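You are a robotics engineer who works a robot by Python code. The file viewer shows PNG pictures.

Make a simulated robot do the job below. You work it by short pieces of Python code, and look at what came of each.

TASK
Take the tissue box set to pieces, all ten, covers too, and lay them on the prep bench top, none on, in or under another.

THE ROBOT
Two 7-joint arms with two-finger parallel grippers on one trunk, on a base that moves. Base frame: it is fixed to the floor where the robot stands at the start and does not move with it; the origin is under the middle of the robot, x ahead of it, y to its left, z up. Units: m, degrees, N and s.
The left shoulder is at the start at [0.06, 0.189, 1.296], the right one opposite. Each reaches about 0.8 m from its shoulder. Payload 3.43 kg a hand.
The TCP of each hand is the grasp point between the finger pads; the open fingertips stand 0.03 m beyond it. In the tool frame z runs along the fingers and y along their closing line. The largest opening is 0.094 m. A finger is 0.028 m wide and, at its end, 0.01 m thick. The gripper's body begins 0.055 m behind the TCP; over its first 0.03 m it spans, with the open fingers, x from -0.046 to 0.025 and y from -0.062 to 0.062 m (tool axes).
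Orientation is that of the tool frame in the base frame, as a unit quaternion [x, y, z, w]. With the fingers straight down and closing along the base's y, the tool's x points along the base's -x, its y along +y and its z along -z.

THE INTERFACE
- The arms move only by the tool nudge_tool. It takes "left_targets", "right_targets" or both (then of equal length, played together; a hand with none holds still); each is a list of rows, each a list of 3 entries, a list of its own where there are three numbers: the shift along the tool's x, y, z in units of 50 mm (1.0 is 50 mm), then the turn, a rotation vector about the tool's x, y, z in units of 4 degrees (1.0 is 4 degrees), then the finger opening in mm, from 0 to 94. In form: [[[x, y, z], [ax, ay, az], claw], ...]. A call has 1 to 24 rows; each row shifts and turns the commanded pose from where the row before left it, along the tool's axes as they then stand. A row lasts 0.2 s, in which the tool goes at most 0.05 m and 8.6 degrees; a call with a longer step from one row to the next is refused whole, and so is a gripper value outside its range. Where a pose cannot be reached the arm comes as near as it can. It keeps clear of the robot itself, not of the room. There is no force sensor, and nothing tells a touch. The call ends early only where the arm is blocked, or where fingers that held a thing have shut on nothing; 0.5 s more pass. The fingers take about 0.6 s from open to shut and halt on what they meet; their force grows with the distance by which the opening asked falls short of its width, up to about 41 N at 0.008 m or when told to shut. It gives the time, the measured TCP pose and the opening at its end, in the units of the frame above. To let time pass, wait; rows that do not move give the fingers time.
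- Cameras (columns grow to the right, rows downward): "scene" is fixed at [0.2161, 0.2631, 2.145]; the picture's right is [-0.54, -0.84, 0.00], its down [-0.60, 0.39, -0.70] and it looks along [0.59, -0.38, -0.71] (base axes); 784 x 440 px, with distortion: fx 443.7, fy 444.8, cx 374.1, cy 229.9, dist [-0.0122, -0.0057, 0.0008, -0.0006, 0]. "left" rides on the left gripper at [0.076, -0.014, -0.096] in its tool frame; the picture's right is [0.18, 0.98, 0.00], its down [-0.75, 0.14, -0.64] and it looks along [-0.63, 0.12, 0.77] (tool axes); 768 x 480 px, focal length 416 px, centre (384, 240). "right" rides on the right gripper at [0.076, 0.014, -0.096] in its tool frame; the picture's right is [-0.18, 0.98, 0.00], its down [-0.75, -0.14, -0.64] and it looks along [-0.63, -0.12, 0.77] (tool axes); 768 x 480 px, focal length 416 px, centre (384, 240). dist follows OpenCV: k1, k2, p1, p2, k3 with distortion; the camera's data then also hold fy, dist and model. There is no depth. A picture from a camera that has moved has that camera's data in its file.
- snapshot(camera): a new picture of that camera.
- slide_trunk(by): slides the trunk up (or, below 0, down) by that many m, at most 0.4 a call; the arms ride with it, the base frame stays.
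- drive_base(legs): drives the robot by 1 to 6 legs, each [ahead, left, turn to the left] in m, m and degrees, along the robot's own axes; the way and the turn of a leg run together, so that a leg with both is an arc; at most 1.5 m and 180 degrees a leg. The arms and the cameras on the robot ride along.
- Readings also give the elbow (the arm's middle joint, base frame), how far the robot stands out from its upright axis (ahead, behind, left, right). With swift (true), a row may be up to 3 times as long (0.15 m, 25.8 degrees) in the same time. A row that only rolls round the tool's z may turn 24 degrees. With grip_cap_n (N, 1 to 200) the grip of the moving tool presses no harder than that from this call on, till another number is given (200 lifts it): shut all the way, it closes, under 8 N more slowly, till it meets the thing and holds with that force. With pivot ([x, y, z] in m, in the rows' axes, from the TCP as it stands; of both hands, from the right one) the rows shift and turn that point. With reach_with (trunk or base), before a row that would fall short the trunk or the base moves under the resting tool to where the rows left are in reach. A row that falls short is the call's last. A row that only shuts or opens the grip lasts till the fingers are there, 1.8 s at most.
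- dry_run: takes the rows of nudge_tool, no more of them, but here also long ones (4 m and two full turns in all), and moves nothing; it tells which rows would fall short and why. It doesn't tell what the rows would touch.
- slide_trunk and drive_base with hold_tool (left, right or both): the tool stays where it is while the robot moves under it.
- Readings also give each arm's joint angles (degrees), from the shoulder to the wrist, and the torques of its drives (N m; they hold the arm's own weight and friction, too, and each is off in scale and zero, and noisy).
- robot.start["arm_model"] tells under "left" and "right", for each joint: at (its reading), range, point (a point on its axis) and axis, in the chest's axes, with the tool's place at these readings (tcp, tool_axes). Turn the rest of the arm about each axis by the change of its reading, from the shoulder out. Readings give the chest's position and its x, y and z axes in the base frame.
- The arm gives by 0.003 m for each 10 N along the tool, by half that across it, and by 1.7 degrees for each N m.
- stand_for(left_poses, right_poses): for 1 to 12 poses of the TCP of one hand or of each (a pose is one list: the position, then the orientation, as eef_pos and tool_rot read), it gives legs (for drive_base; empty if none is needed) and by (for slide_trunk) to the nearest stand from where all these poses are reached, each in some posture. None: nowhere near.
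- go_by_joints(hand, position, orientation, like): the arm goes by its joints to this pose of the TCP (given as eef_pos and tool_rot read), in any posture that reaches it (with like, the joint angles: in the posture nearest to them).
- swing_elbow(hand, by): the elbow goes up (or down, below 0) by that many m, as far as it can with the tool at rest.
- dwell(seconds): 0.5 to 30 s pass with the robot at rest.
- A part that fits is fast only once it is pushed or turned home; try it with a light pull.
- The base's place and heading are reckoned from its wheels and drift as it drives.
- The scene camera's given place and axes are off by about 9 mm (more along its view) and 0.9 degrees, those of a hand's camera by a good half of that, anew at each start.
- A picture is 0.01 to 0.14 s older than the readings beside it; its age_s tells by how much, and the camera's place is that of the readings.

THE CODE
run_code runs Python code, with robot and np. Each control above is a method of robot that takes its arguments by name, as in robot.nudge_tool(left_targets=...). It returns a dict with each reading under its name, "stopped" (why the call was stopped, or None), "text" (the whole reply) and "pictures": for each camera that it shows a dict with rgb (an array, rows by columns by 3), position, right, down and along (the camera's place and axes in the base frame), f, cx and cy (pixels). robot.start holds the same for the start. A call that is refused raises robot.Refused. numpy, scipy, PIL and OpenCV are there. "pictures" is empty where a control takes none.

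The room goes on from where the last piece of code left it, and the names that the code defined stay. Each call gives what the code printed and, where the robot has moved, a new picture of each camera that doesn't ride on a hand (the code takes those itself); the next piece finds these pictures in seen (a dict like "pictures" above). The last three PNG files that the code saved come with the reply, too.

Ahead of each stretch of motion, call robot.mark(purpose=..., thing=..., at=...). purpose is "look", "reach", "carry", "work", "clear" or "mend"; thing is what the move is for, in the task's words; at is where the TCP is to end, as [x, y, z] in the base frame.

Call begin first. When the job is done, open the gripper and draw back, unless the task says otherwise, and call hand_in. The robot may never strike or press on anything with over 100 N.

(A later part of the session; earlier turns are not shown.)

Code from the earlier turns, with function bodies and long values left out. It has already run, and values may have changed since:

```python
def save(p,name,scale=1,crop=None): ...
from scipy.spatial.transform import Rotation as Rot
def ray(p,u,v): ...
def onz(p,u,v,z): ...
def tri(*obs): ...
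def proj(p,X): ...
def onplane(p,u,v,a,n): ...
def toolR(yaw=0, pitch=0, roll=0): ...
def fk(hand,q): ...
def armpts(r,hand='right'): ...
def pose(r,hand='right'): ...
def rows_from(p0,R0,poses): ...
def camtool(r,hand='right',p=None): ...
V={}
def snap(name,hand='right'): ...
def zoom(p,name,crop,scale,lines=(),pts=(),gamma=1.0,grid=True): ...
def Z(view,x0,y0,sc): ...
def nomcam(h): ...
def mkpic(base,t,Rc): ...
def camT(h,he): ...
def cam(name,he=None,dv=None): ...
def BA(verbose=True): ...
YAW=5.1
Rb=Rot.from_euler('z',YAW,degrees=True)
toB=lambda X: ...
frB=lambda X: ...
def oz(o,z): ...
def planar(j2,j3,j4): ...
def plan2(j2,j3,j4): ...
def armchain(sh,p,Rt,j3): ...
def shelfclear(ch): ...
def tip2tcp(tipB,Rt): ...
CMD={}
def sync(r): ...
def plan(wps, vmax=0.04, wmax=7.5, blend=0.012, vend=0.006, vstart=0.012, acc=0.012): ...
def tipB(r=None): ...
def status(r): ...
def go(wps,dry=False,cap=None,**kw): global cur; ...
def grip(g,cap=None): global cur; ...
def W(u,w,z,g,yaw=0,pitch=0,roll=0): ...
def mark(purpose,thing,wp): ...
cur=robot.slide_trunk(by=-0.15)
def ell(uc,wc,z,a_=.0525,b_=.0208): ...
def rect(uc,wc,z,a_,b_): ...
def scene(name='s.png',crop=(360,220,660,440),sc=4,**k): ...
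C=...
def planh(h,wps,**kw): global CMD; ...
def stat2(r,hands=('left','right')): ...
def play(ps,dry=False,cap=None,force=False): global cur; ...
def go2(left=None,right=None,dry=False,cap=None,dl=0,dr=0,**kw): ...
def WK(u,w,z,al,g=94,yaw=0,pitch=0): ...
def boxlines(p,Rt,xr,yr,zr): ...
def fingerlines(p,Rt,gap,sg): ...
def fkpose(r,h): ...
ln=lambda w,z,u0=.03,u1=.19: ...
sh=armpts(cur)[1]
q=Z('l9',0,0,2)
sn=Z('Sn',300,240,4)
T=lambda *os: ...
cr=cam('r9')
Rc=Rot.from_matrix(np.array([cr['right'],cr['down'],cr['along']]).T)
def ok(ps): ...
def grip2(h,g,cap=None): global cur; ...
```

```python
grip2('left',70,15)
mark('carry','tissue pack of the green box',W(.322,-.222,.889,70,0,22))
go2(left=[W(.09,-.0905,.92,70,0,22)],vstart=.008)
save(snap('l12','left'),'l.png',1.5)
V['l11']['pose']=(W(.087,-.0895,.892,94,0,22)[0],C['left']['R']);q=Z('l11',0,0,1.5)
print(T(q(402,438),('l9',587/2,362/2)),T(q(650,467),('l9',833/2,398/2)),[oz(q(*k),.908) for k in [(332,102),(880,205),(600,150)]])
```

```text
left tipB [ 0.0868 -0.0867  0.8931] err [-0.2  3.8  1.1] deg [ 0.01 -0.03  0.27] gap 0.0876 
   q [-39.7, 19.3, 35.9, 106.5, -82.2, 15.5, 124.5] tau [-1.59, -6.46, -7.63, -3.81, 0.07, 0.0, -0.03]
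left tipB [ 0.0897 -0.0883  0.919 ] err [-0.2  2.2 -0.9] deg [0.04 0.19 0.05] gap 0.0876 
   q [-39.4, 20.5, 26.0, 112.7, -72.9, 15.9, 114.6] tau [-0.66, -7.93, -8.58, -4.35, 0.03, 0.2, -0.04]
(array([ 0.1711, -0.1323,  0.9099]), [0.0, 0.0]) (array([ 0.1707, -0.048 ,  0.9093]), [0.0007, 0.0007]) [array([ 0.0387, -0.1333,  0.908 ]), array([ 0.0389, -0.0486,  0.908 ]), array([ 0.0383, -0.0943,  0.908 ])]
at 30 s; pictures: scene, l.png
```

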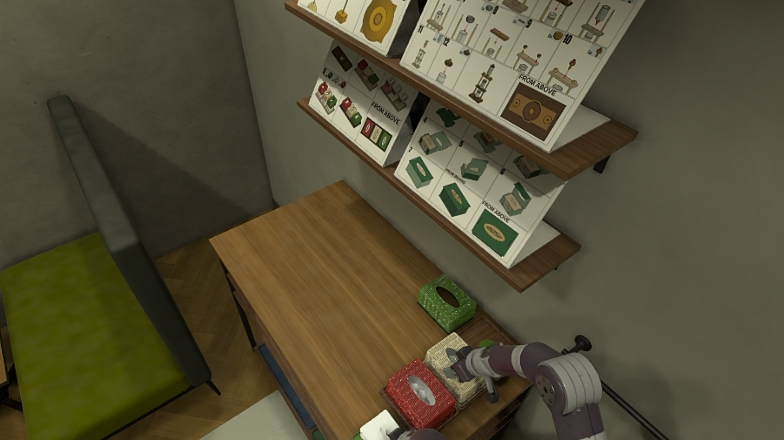

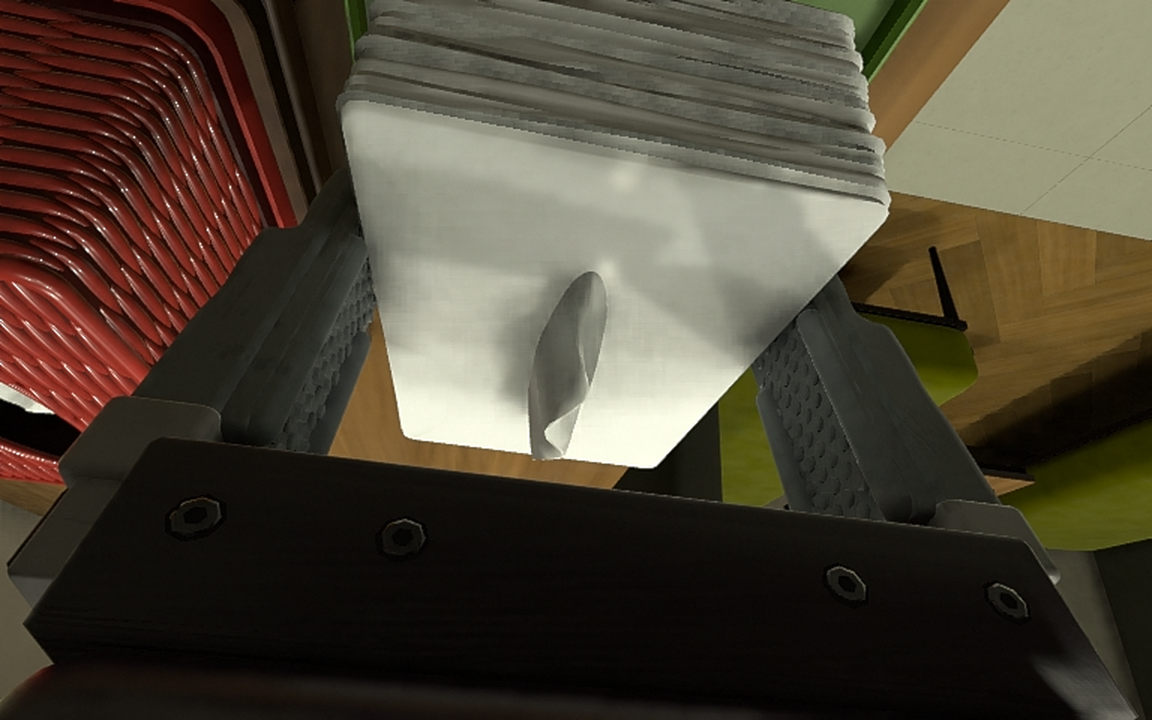

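```python
go2(left=[W(.27,-.095,.92,70,0,22),W(.322,-.14,.915,70,0,22),W(.322,-.222,.906,70,0,22),W(.322,-.222,.8885,70,0,22)],blend=.006,vend=.003)
save(snap('l13','left'),'l.png',1.5);_=scene(crop=(300,240,600,440))
V['r11']['pose']=(CMD['p'],CMD['R']);q=Z('r11',0,0,2);zt=.9475
print('slot',[oz(q(*k),zt) for k in [(435,73),(590,155),(640,220),(672,290),(660,394),(415,215),(470,290)]])
print('edge',[oz(q(*k),zt-.001) for k in [(832,70),(850,210),(862,320)]])
```

```text
left tipB [ 0.3218 -0.2211  0.8903] err [-0.2  0.8  1.8] deg [ 0.03 -0.06  0.16] gap 0.0876 
   q [-32.8, 85.3, -12.7, 38.2, -16.7, 52.7, 46.1] tau [0.63, -12.2, -10.32, -6.72, -0.05, -0.14, -0.1]
slot [array([ 0.1058, -0.3866,  0.9475]), array([ 0.1261, -0.3711,  0.9475]), array([ 0.1433, -0.3681,  0.9475]), array([ 0.1654, -0.3684,  0.9475]), array([ 0.2071, -0.3835,  0.9475]), array([ 0.1317, -0.4052,  0.9475]), array([ 0.154 , -0.4069,  0.9475])]
edge [array([ 0.1201, -0.3305,  0.9465]), array([ 0.1521, -0.3303,  0.9465]), array([ 0.19  , -0.3306,  0.9465])]
at 33 s; pictures: scene, l.png, s.png
```

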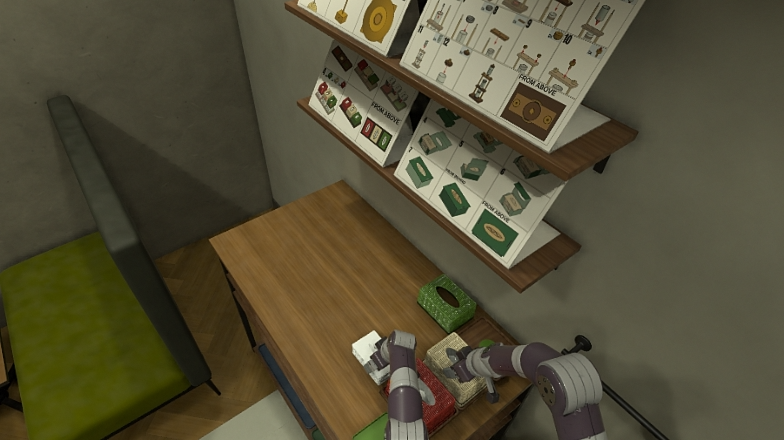

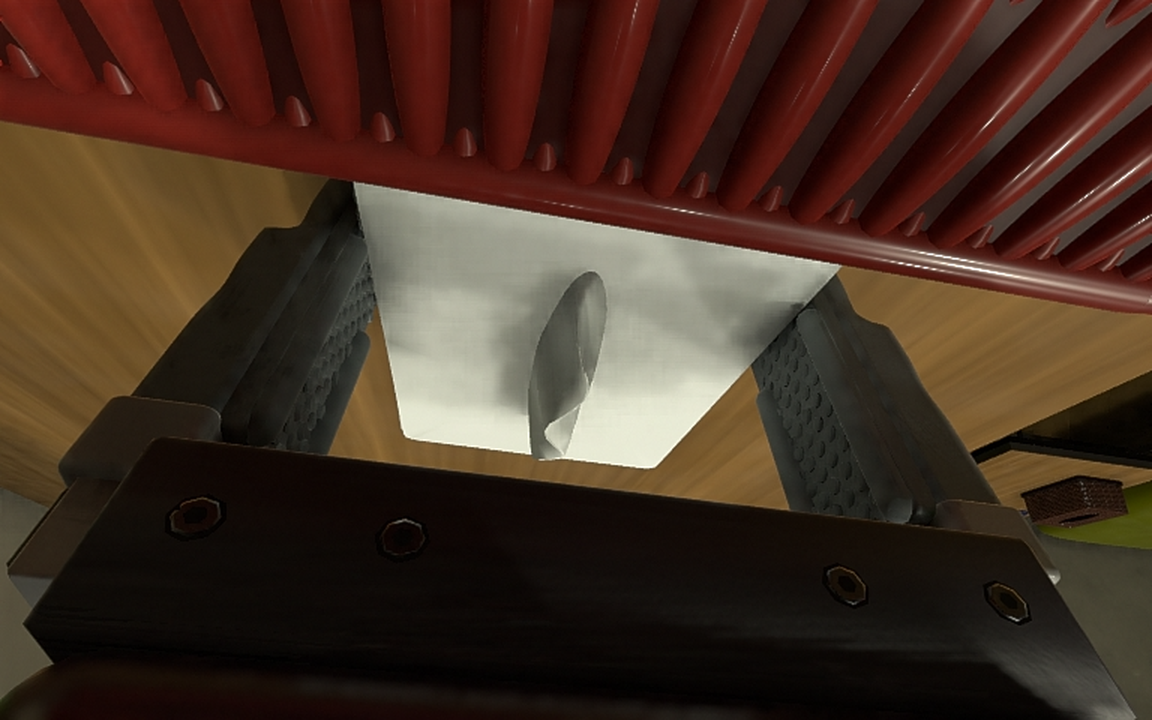

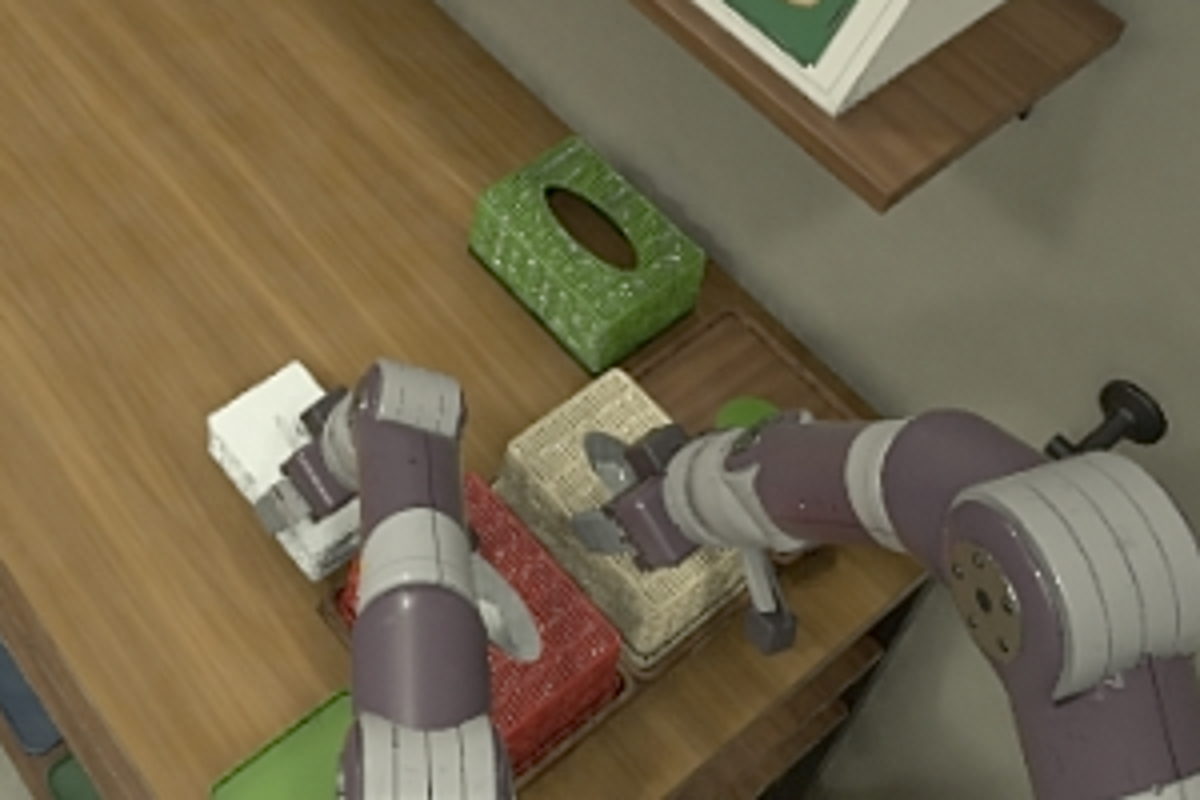

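```python
UG,WG=.305,-.044;wall=WG+.0195
mark('clear','tissue pack of the green box',WK(UG-.005,wall+.03,.925,22))
grip2('left',94)
go2(left=[W(.298,-.222,.956,94,0,22),W(.29,-.12,.956,94,0,17,-5),WK(UG-.005,wall+.03,.925,22)],blend=.008)
mark('reach','cream cover',W(.162,-.3492,.9375,46,0,28))
go2(right=[W(.162,-.3492,.937,46,0,28)])
grip2('right',0,25)
save(snap('r14'),'r.png',1.5);_=scene(crop=(300,240,600,440))
```

```text
left tipB [ 0.3215 -0.2206  0.8873] err [-0.4  1.3 -1.1] deg [0.04 0.19 0.05] gap 0.0935 
   q [-32.8, 85.3, -12.6, 38.4, -16.8, 52.4, 46.2] tau [-0.1, -13.65, -11.43, -8.06, -0.21, -0.26, -0.01]
left tipB [0.3019 0.0607 0.9041] err [1.8 2.2 0.5] deg [ 0.31 -0.11  0.3 ] gap 0.0935 
   q [6.0, 63.3, -3.5, 69.0, 27.2, 54.5, -17.5] tau [-0.27, -12.0, -10.06, -6.81, 0.39, 0.07, 0.02]
right tipB [ 0.1613 -0.3492  0.9392] err [-0.7  0.   2.2] deg [ 0.06 -0.04 -0.12] gap 0.0459 
   q [14.5, 6.6, 47.8, 96.3, 73.7, 9.3, -90.8] tau [-0.04, -10.45, -8.58, -4.19, 0.05, 0.06, 0.0]
right tipB [ 0.1614 -0.3492  0.9395] err [-0.5  0.   2.6] deg [-0.07  0.31 -0.15] gap 0.0375 
   q [14.4, 7.1, 46.9, 96.7, 73.3, 9.3, -90.3] tau [-1.09, -10.49, -8.4, -3.93, 0.03, 0.1, 0.02]
at 41 s; pictures: scene, r.png, s.png
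```

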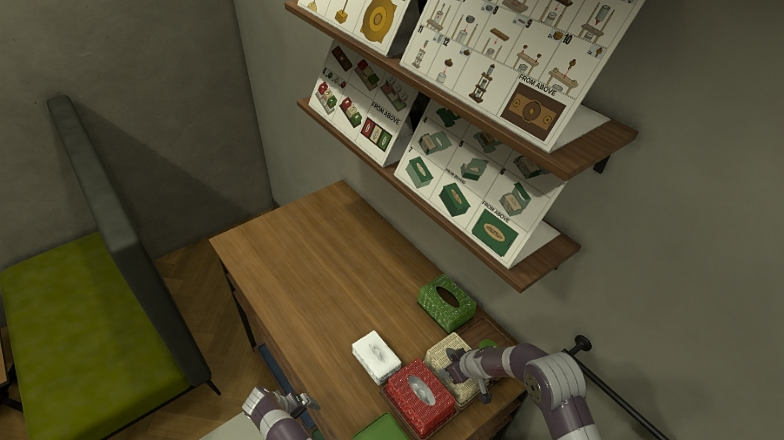

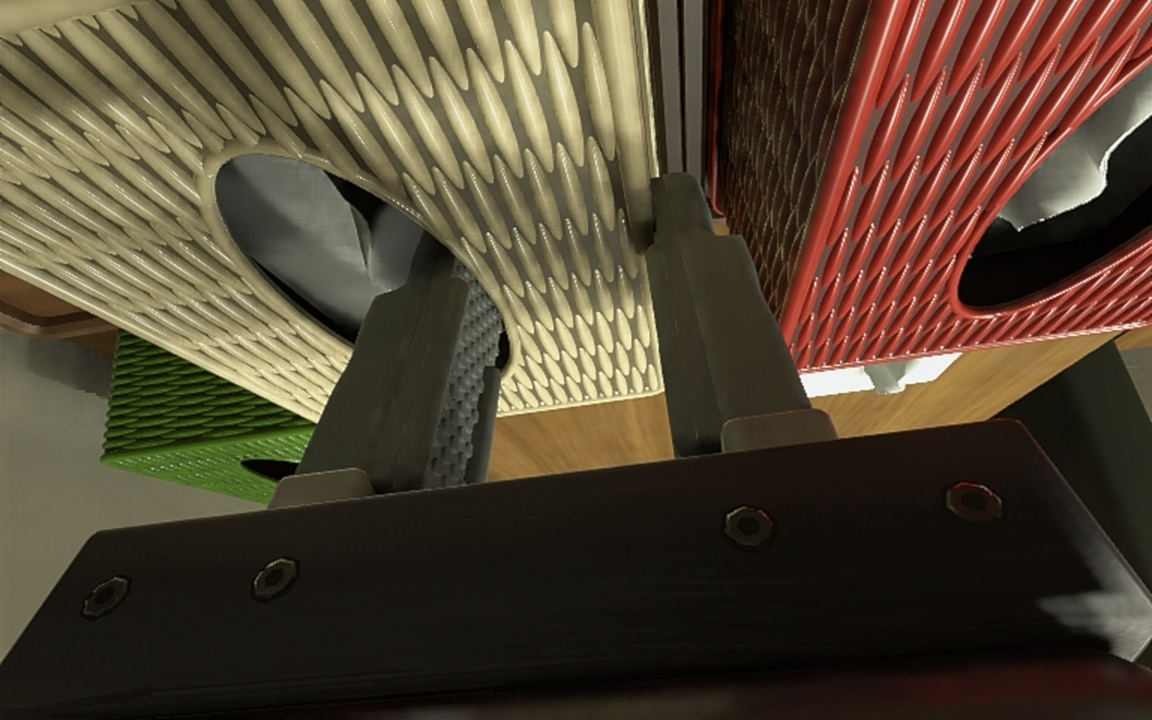

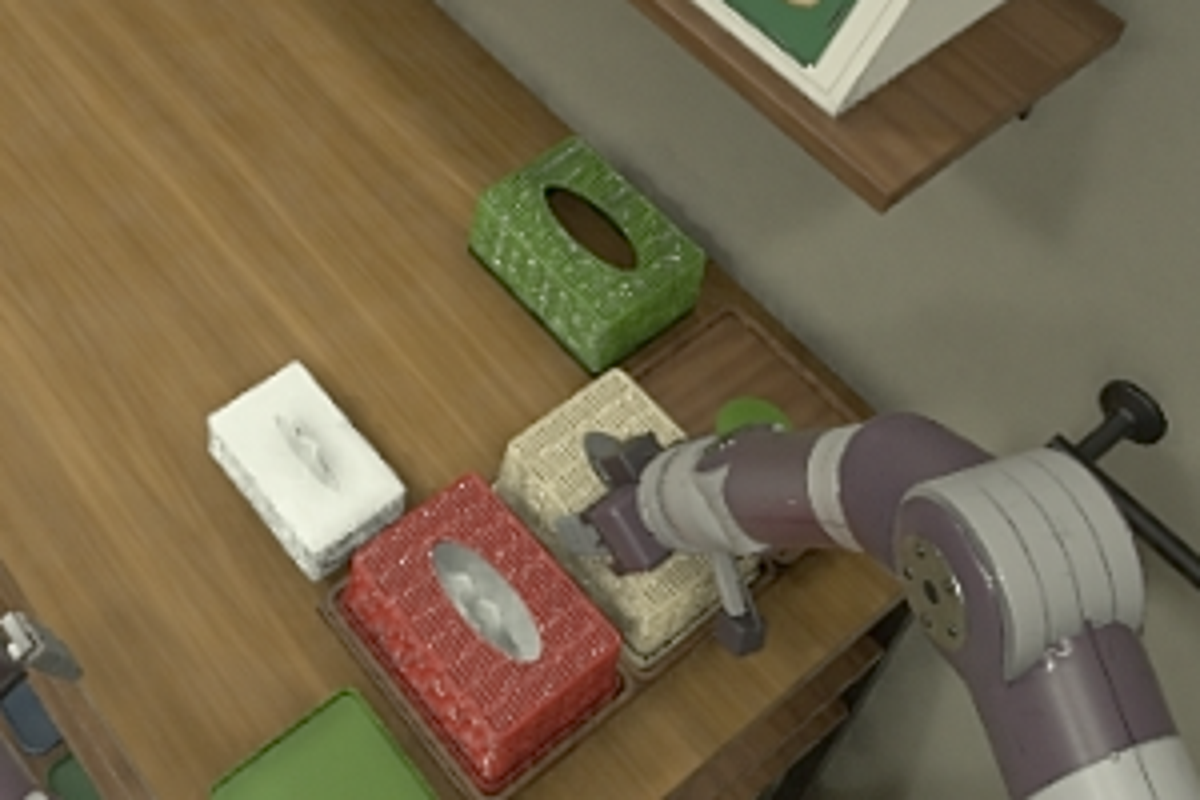

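```python
mark('carry','cream bottom plate with its cover',W(UG,WG,.9255,0,0,28))
go2(right=[W(.162,-.3492,.99,0,0,28)],vstart=.006,vend=.012)
save(snap('r15'),'r.png',1.5)
```

```text
right tipB [ 0.1619 -0.3498  0.9924] err [-0.2 -0.7  2.4] deg [ 0.12 -0.04  0.13] gap 0.0371 
   q [14.6, 13.4, 21.0, 112.9, 56.9, 10.9, -73.8] tau [-0.26, -11.55, -8.27, -4.83, 0.09, -0.28, -0.02]
at 42 s; pictures: scene, r.png
```

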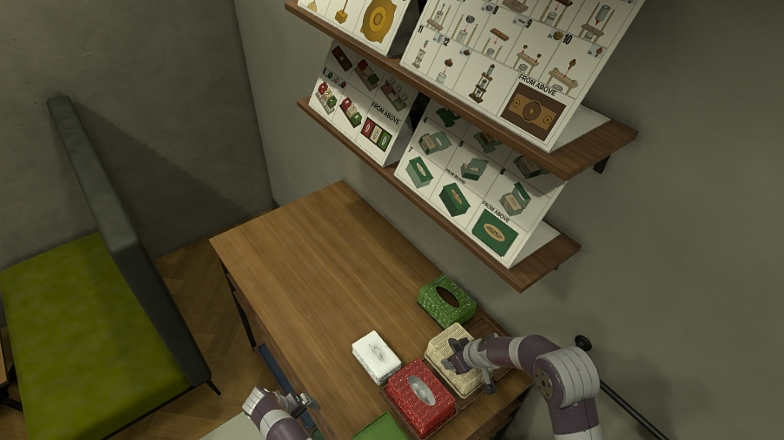

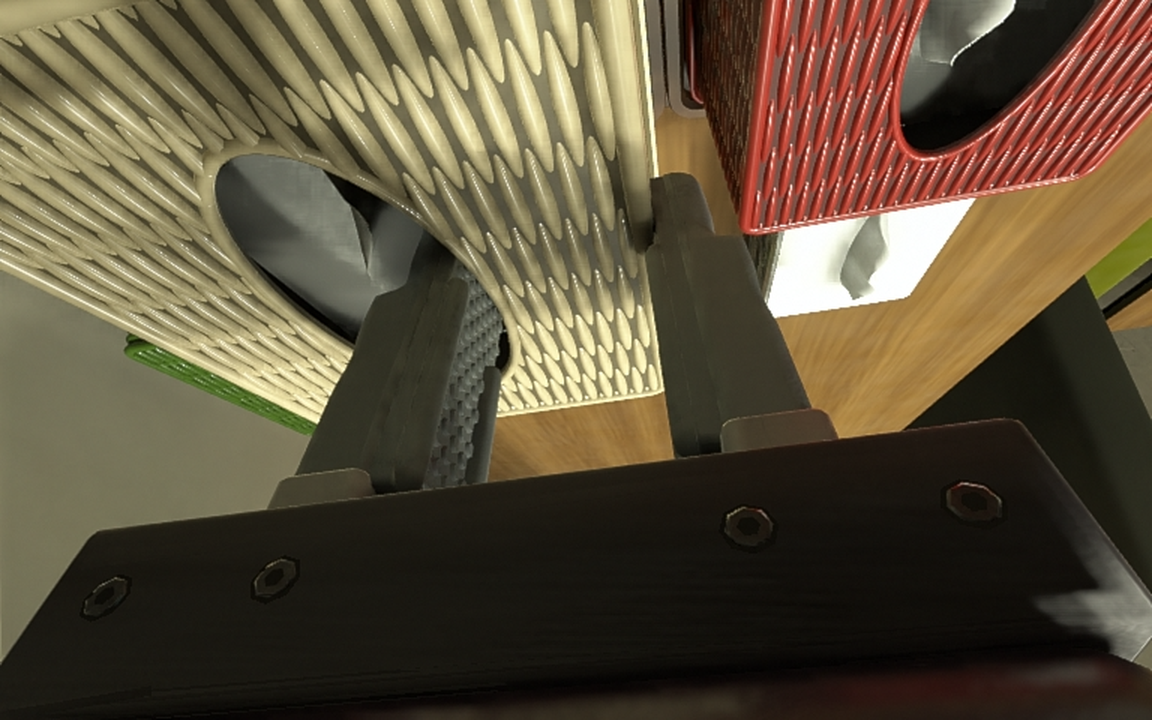

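```python
go2(right=[W(.166,-.3492,1.036,0,0,28),W(UG,WG,1.036,0,0,28),W(UG,WG,.936,0,0,28)],vmax=.042,blend=.010)
save(snap('r16'),'r.png',1);snap('l16','left')
for h,n in (('left','l16'),('right','r16')): V[n]['pose']=(C[h]['p'],C[h]['R'])
zoom(cam('l16'),'a.png',(0,0,360,300),4.5,lines=fingerlines(CMD['p'],CMD['R'],.0373,1)+[ln(wall+.005,.8805,.223,.383),ln(wall+.005,.8675,.223,.383),ln(0,.86,.2,.6)],gamma=.7)
zoom(cam('r16'),'b.png',(380,0,768,300),4,lines=fingerlines(C['left']['p'],C['left']['R'],.094,-1)+[ln(wall+.005,.8805,.223,.383),ln(wall,.9465,.223,.383),ln(0,.86,.22,.6)],gamma=.7)
```

```text
right tipB [ 0.3062 -0.0443  0.9383] err [ 1.2 -0.3  2.3] deg [ 0.01 -0.04  0.1 ] gap 0.0371 
   q [-28.0, 52.9, 0.0, 80.8, -28.5, 22.6, 47.3] tau [0.13, -18.62, -10.22, -5.46, -0.24, -0.31, -0.07]
at 46 s; pictures: scene, r.png, a.png, b.png
```

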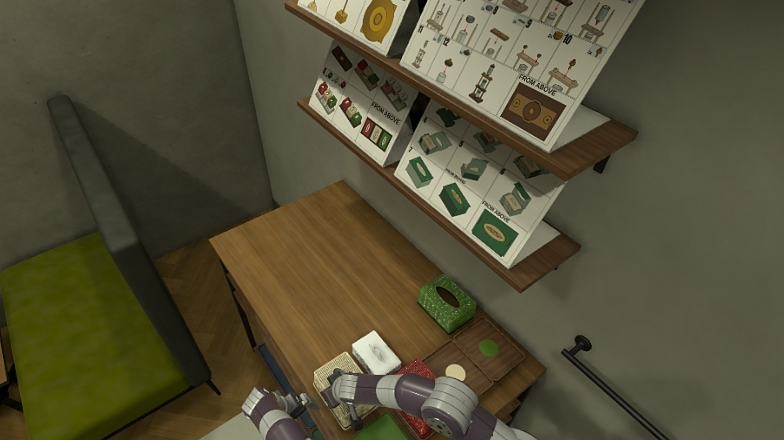

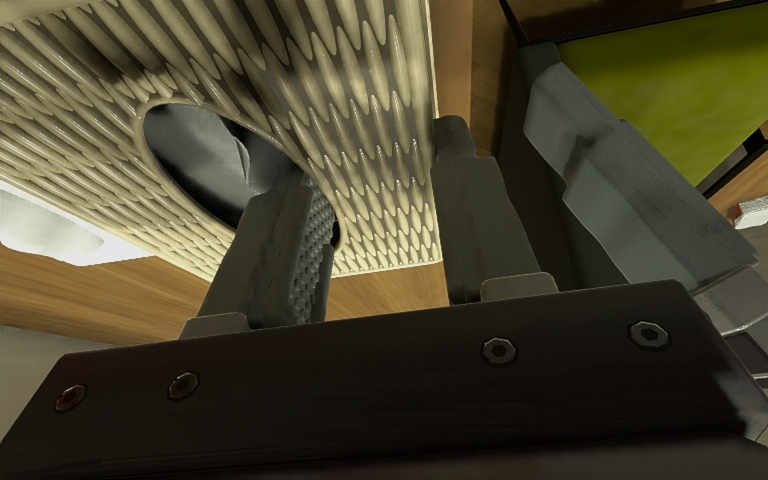

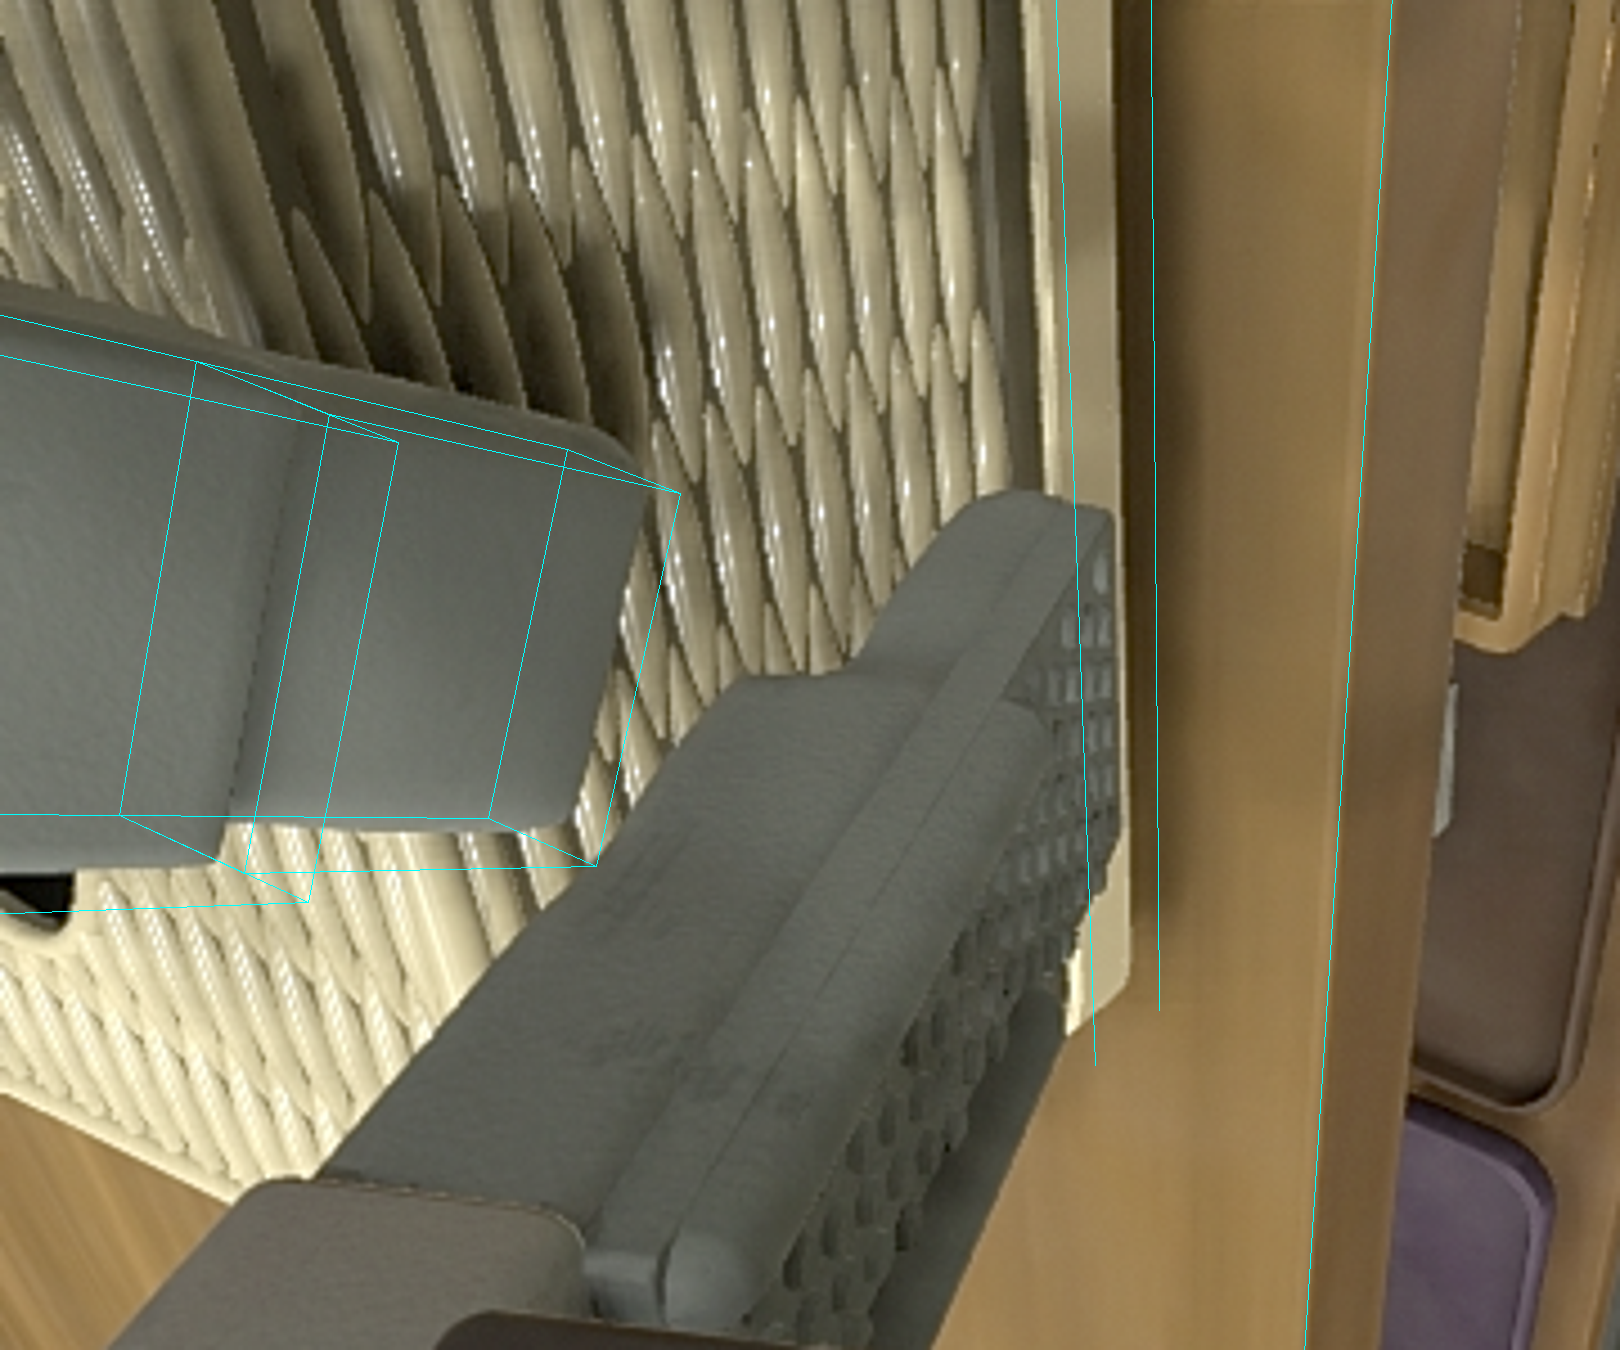

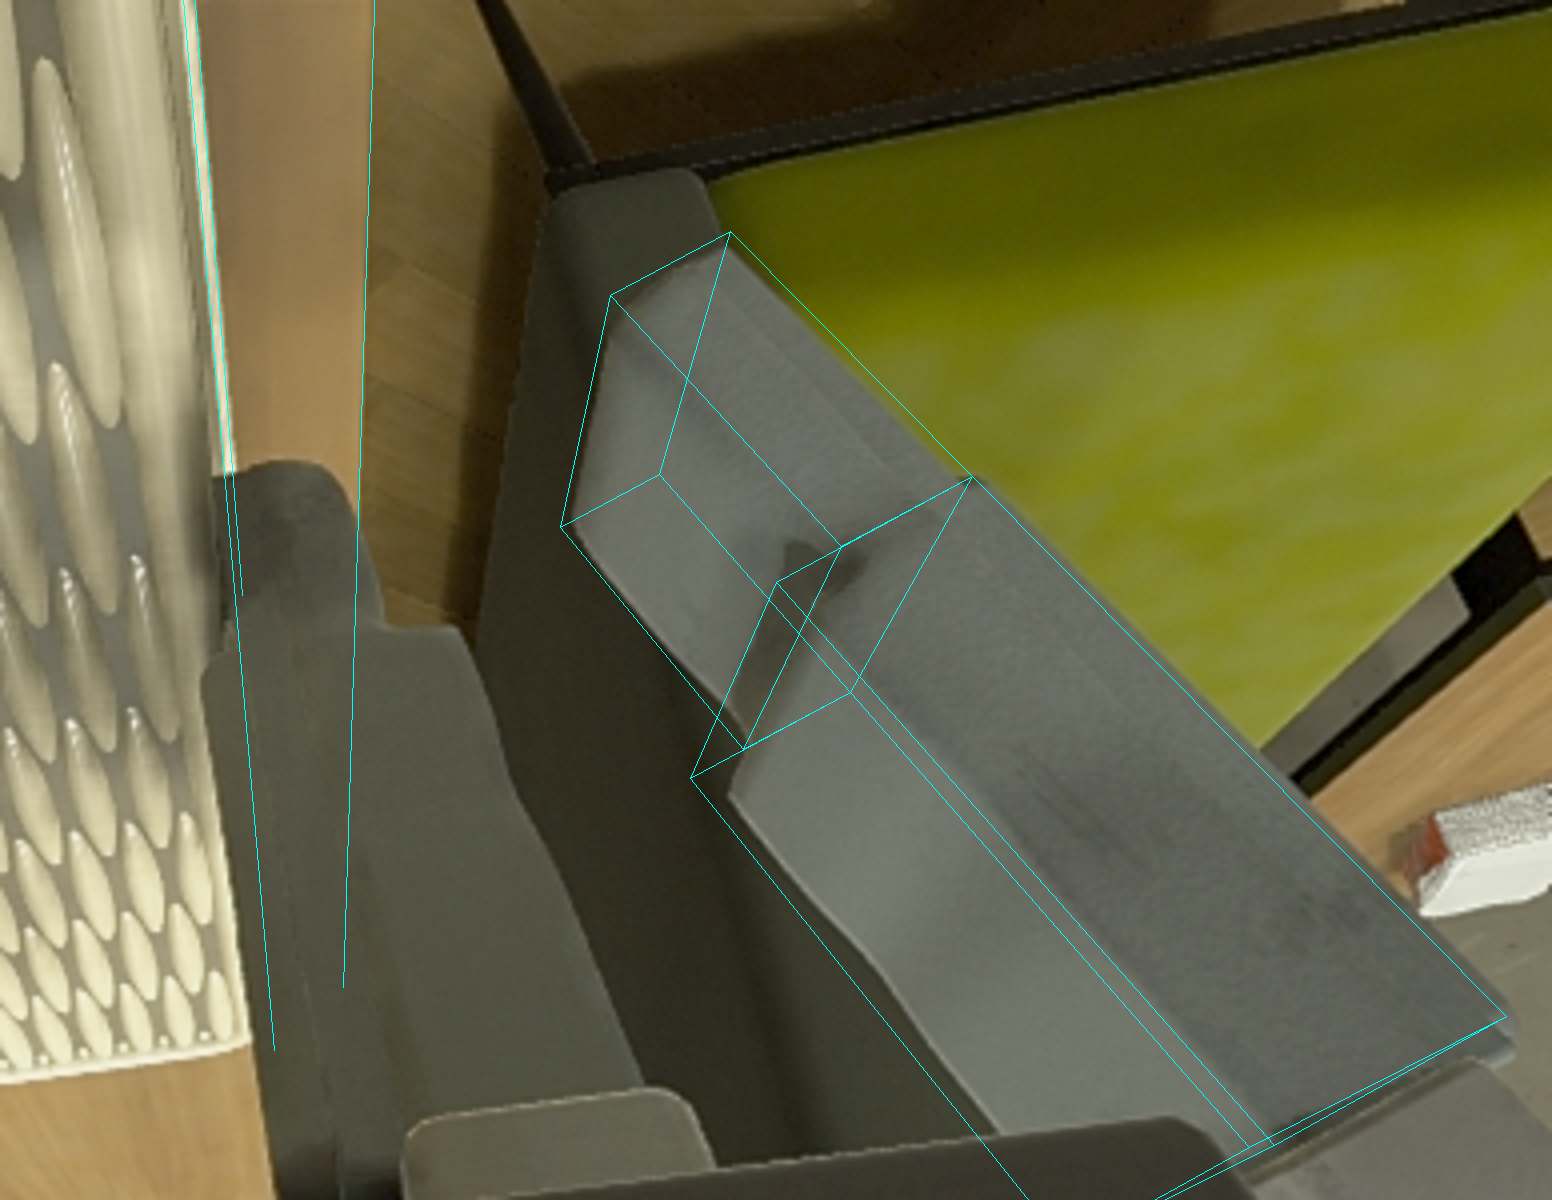

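```python
mark('reach','cream bottom plate',WK(UG-.005,wall-.002,.874,22))
go2(right=[W(UG,WG,.9268,0,0,28)],left=[WK(UG-.006,wall-.0017,.885,22),WK(UG-.006,wall-.0017,.874,22)],blend=.003,vend=.003,vstart=.008,acc=.006)
save(snap('r17'),'r.png',1);zoom(snap('l17','left'),'l.png',(60,0,420,280),4,gamma=.6)
```

```text
left tipB [0.2996 0.0292 0.8527] err [0.5 2.7 0. ] deg [-0.16 -0.26  0.21] gap 0.0937 
   q [2.6, 68.1, -1.4, 67.0, 29.9, 48.9, -17.9] tau [-1.48, -11.76, -8.96, -5.45, 0.55, 0.11, -0.02]
right tipB [ 0.3041 -0.0443  0.9276] err [-0.8 -0.   0.8] deg [-0.45  0.19 -0.01] gap 0.037 
   q [-28.1, 53.9, 0.6, 80.2, -30.3, 22.1, 48.9] tau [-1.52, -21.02, -11.74, -6.42, -0.11, -1.1, 0.09]
at 47 s; pictures: scene, r.png, l.png
```

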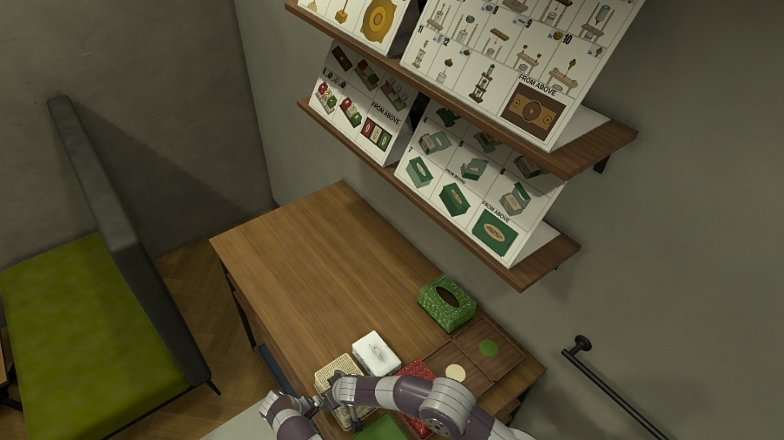

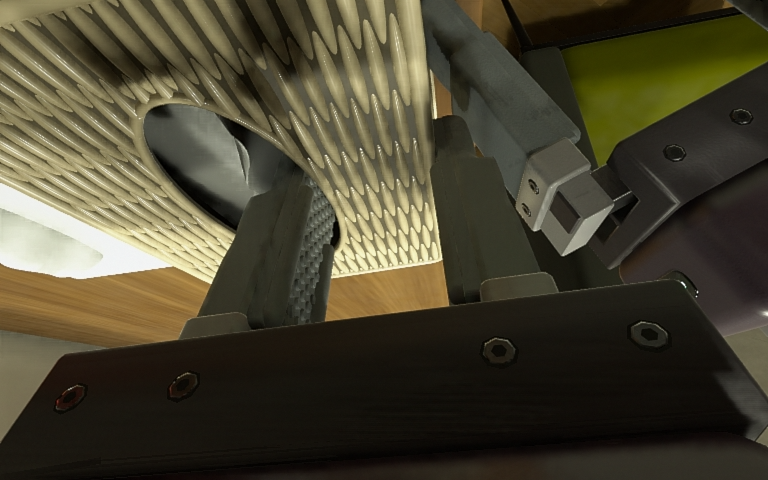

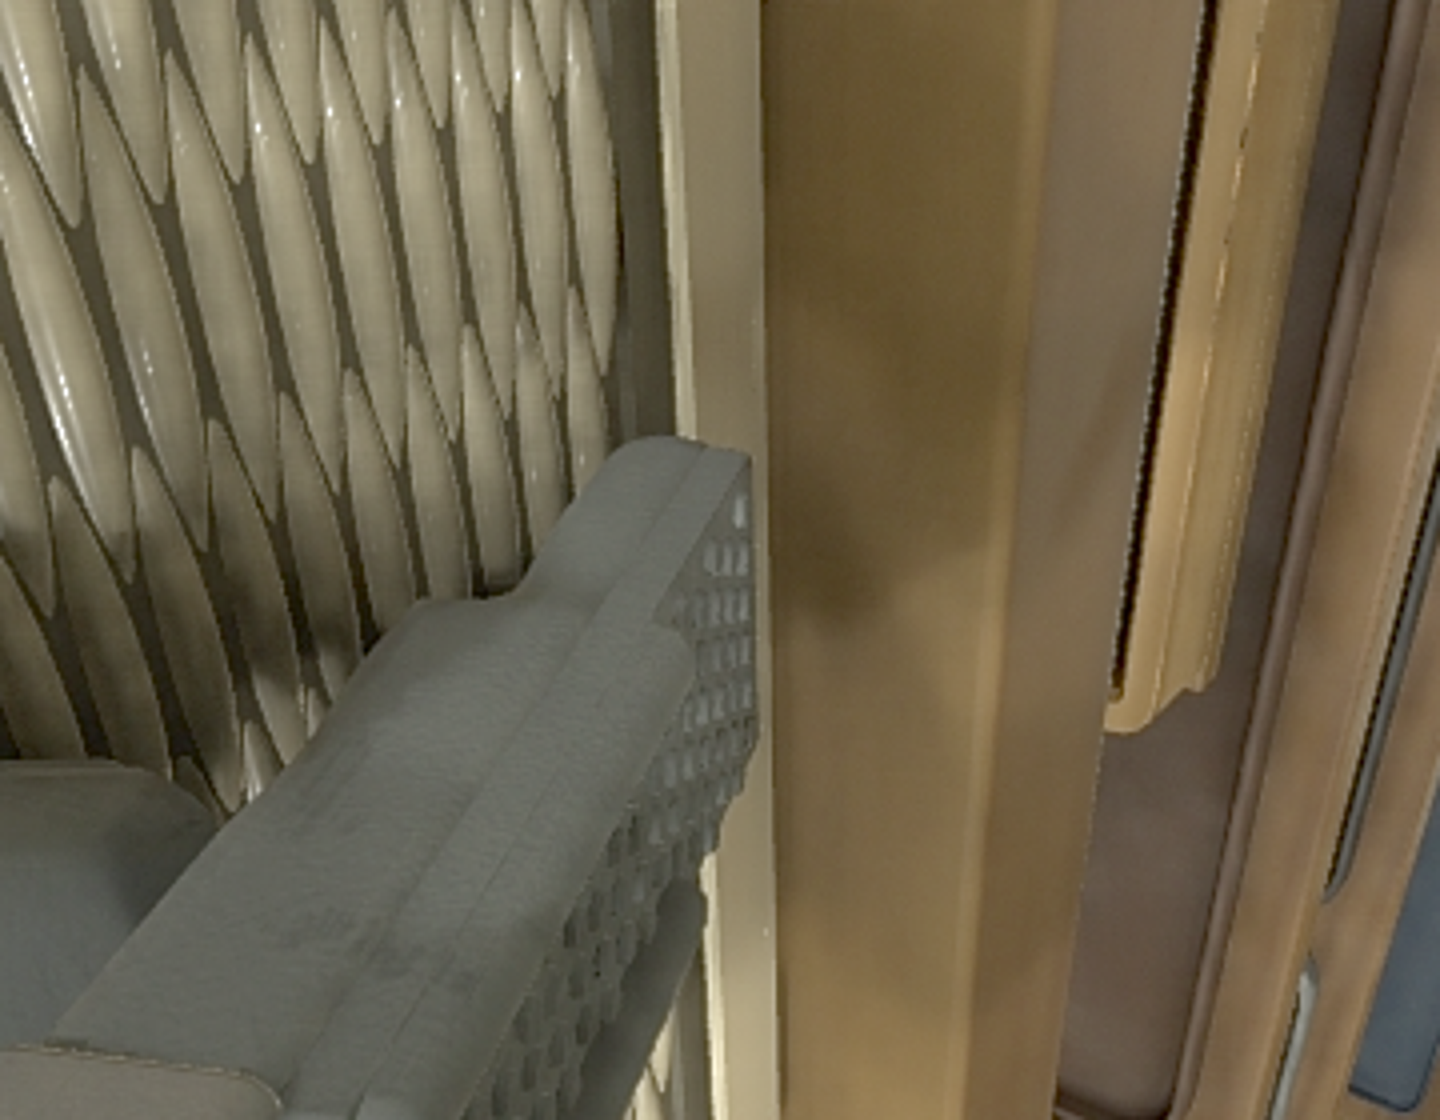

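```python
mark('work','cream cover',W(UG,WG,.945,0,0,28))
go2(right=[W(UG,WG,.945,0,0,28)],left=[WK(UG-.006,wall-.0017,.872,22)],vmax=.003,vend=.003,vstart=.001,acc=.001,cap=41)
save(snap('r18'),'r.png',1);zoom(snap('l18','left'),'l.png',(60,0,420,280),3,gamma=.6)
```

```text
left tipB [0.2997 0.029  0.8501] err [ 0.5  2.4 -0.6] deg [ 0.09 -0.23  0.32] gap 0.0936 
   q [2.5, 68.5, -1.4, 66.7, 29.7, 48.9, -17.8] tau [0.1, -12.07, -10.04, -6.55, 0.36, 0.03, 0.03]
right tipB [ 0.3041 -0.0427  0.9459] err [-0.9  1.4  0.9] deg [-0.08  0.06 -0.04] gap 0.0372 
   q [-28.2, 52.1, -0.3, 80.7, -27.6, 23.7, 46.3] tau [0.35, -17.62, -9.97, -5.75, -0.23, -0.35, 0.05]
at 49 s; pictures: scene, r.png, l.png
```

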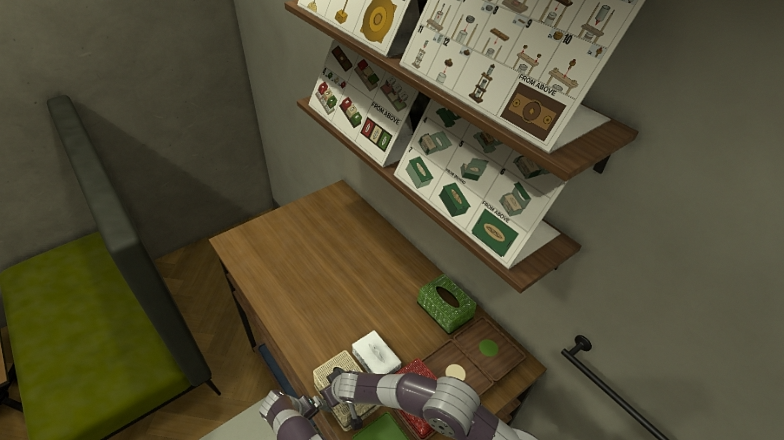

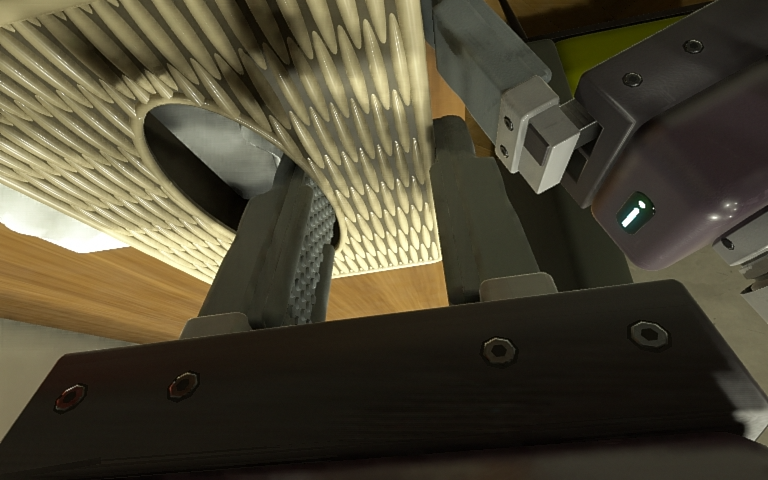

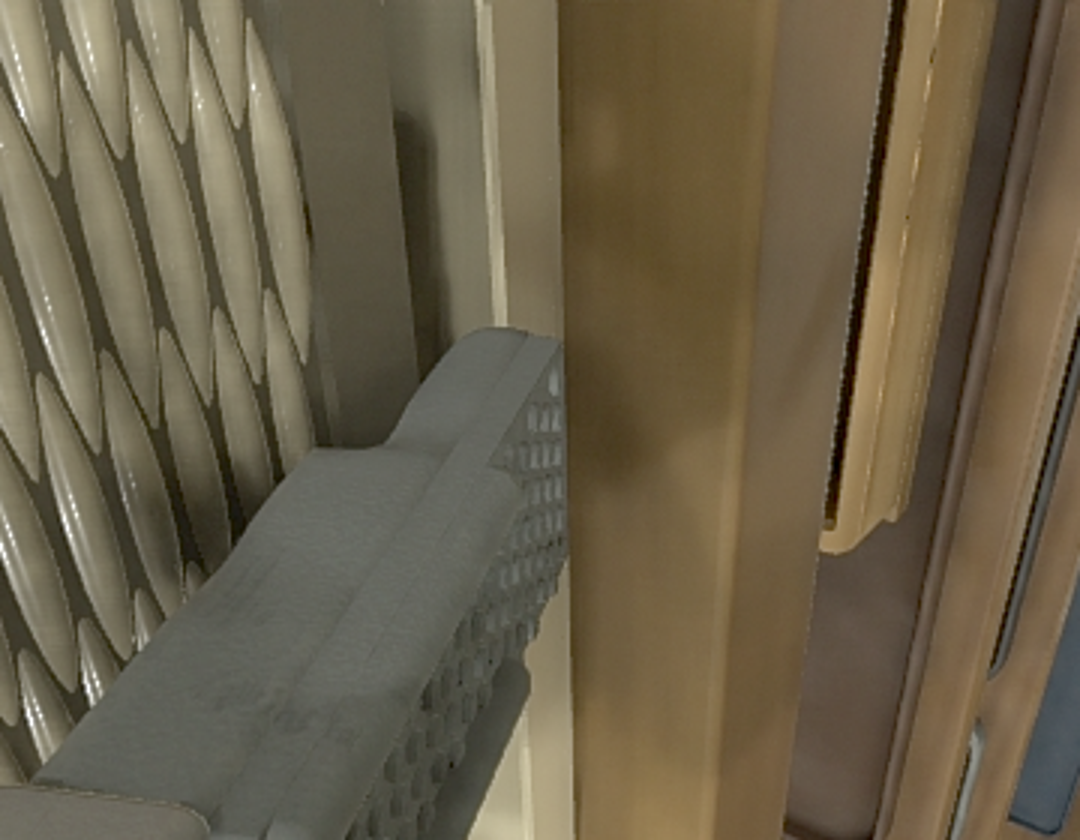

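```python
def PQ(w): return [float(x) for x in w[0]]+[float(x) for x in w[1].as_quat()]
rp=[W(.5,WG,.9255,0,0,28),W(.5,WG,1.015,0,0,28),W(.55,-.33,.97,0,0,28),W(.55,-.33,.922,0,0,28),W(.3,-.088,.89,94),W(.3,-.088,.98,94),W(.525,-.225,.89,94),W(.525,-.225,.96,94),W(.495,-.088,.89,94,0,10),W(.68,-.088,.96,94,0,10)]
lp=[WK(.495,wall,.872,22),WK(.495,wall+.03,.925,22)]
r=robot.stand_for(left_poses=[PQ(w) for w in lp],right_poses=[PQ(w) for w in rp]);print(r['text'])
print(cur['robot x, y, heading'],toB(cur['robot x, y, heading'][:2]+[0]),cur['stands out'])
Rw=[W(UG,WG,1.02,0,0,28),W(.36,-.331,1.02,0,0,28),W(.36,-.331,.9225,0,0,28)]
go2(right=Rw,dry=True,blend=.01)
print([round(min(shelfclear(armchain(sh,p,R_,j3)[0]) for j3 in (0,20,40)),3).item() for p,R_,g in plan(Rw,blend=.01)])
```

```text
legs: [[0.525, 0.375, 0.0], [0.0, 0.0, -15.0]]
by: 0.0
[0.1366, 0.0028, 0.5] [-0.3075 -0.0424  0.    ] [0.641, 0.246, 0.27, 0.277]
15 rows; dry: every row is in reach
[0.3, 0.299, 0.298, 0.282, 0.26, 0.236, 0.211, 0.184, 0.157, 0.13, 0.118, 0.123, 0.13, 0.135, 0.137]
at 49 s; pictures: scene
```

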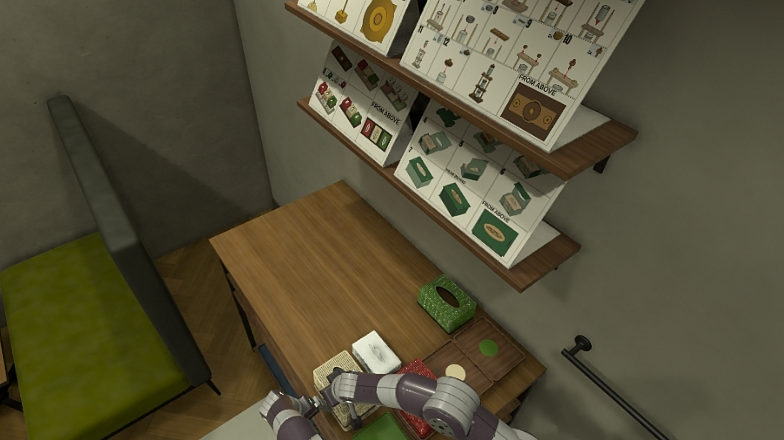

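```python
def virt(w,stB,hd):
    x,y,h=cur['robot x, y, heading'];h=0.0
    Rd=Rot.from_euler('z',h-(YAW+hd),degrees=True)
    return (Rd.apply(w[0]-frB([*stB,0]))+[x+.002,y-.003,0],Rd*w[1],w[2])
def test(stB,hd,rp,lp):
    return ok(dict(right=[W(.305,-.2,1.03,0,0,28)]+[virt(w,stB,hd) for w in rp],left=[WK(.3,wall+.03,.93,22)]+[virt(w,stB,hd) for w in lp]))
U3=.50
lp=[WK(U3-.005,wall+.03,.925,22)]*2+[WK(U3-.005,wall,.872,22)]*2+[WK(U3-.03,wall+.15,.96,15)]
for stB,hd in [((.15,.31),-5),((.19,.31),-5),((.22,.31),-5),((.19,.29),0),((.22,.29),0)]:
    A_=[W(U3,WG,1.03,0,0,28),W(U3,WG,.9255,0,0,28),W(U3,WG,.9255,0,0,28),W(U3,WG,1.02,0,0,28),W(.545,-.33,1.0,0,0,28),W(.545,-.33,.922,0,0,28),W(.53,-.33,.97,46,0,28),
        W(.28,-.088,.98,94),W(.295,-.088,.89,94),W(.295,-.088,.98,94),W(.51,-.225,.97,94),W(.51,-.225,.888,94),W(.51,-.225,.96,94),W(.48,-.088,.97,94,0,10),W(.49,-.088,.89,94,0,10),W(.68,-.088,.92,94,0,10),W(.68,-.088,.98,94,0,10)]
    print(stB,hd,test(stB,hd,A_,lp))
```

```text
(0.15, 0.31) -5 OK
(0.19, 0.31) -5 OK
(0.22, 0.31) -5 OK
(0.19, 0.29) 0 OK
(0.22, 0.29) 0 left hand would fall short: row 6, 7, 8, 9, 10, 11, 12, 13, 14, 15, 16, 17, 18 (row 6: the arm would meet the robot's body; short by 0.125 m and 5.0 d
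at 49 s; pictures: scene
```

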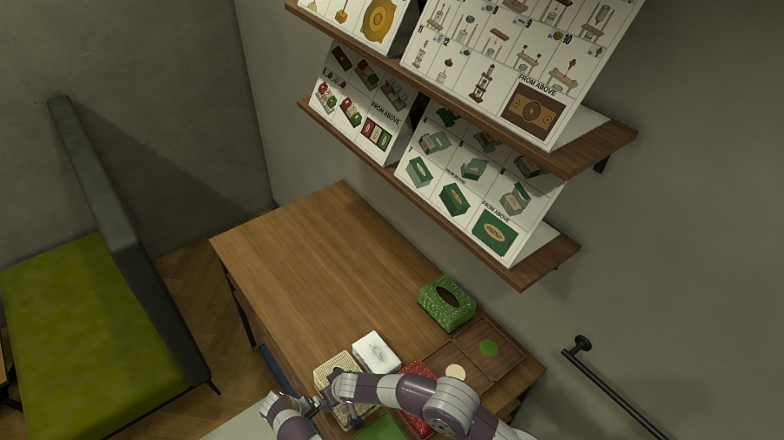

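```python
mark('carry','cream cover',Rw[-1])
pr=planh('right',Rw,vmax=.042,blend=.01,vend=.003);pl=planh('left',[WK(UG-.02,wall+.025,.925,22)])
play(dict(right=pr,left=[(C['left']['p'],C['left']['R'],94)]*5+pl))
save(snap('r19'),'r.png',1);_=scene(crop=(300,240,600,440))
```

```text
right tipB [ 0.3599 -0.3291  0.9252] err [-0.   1.9  2.7] deg [ 0.03  0.07 -0.01] gap 0.0372 
   q [5.3, 57.7, 1.0, 71.5, 12.8, 22.4, -20.8] tau [-0.14, -18.95, -10.09, -5.42, 0.04, -0.48, 0.02]
left tipB [0.2844 0.0558 0.9044] err [-0.7  2.3  0.8] deg [ 0.2  -0.22  0.32] gap 0.0935 
   q [5.4, 58.7, -0.6, 74.6, 28.7, 50.8, -19.4] tau [0.13, -11.8, -9.94, -6.69, 0.43, 0.1, 0.01]
at 53 s; pictures: scene, r.png, s.png
```

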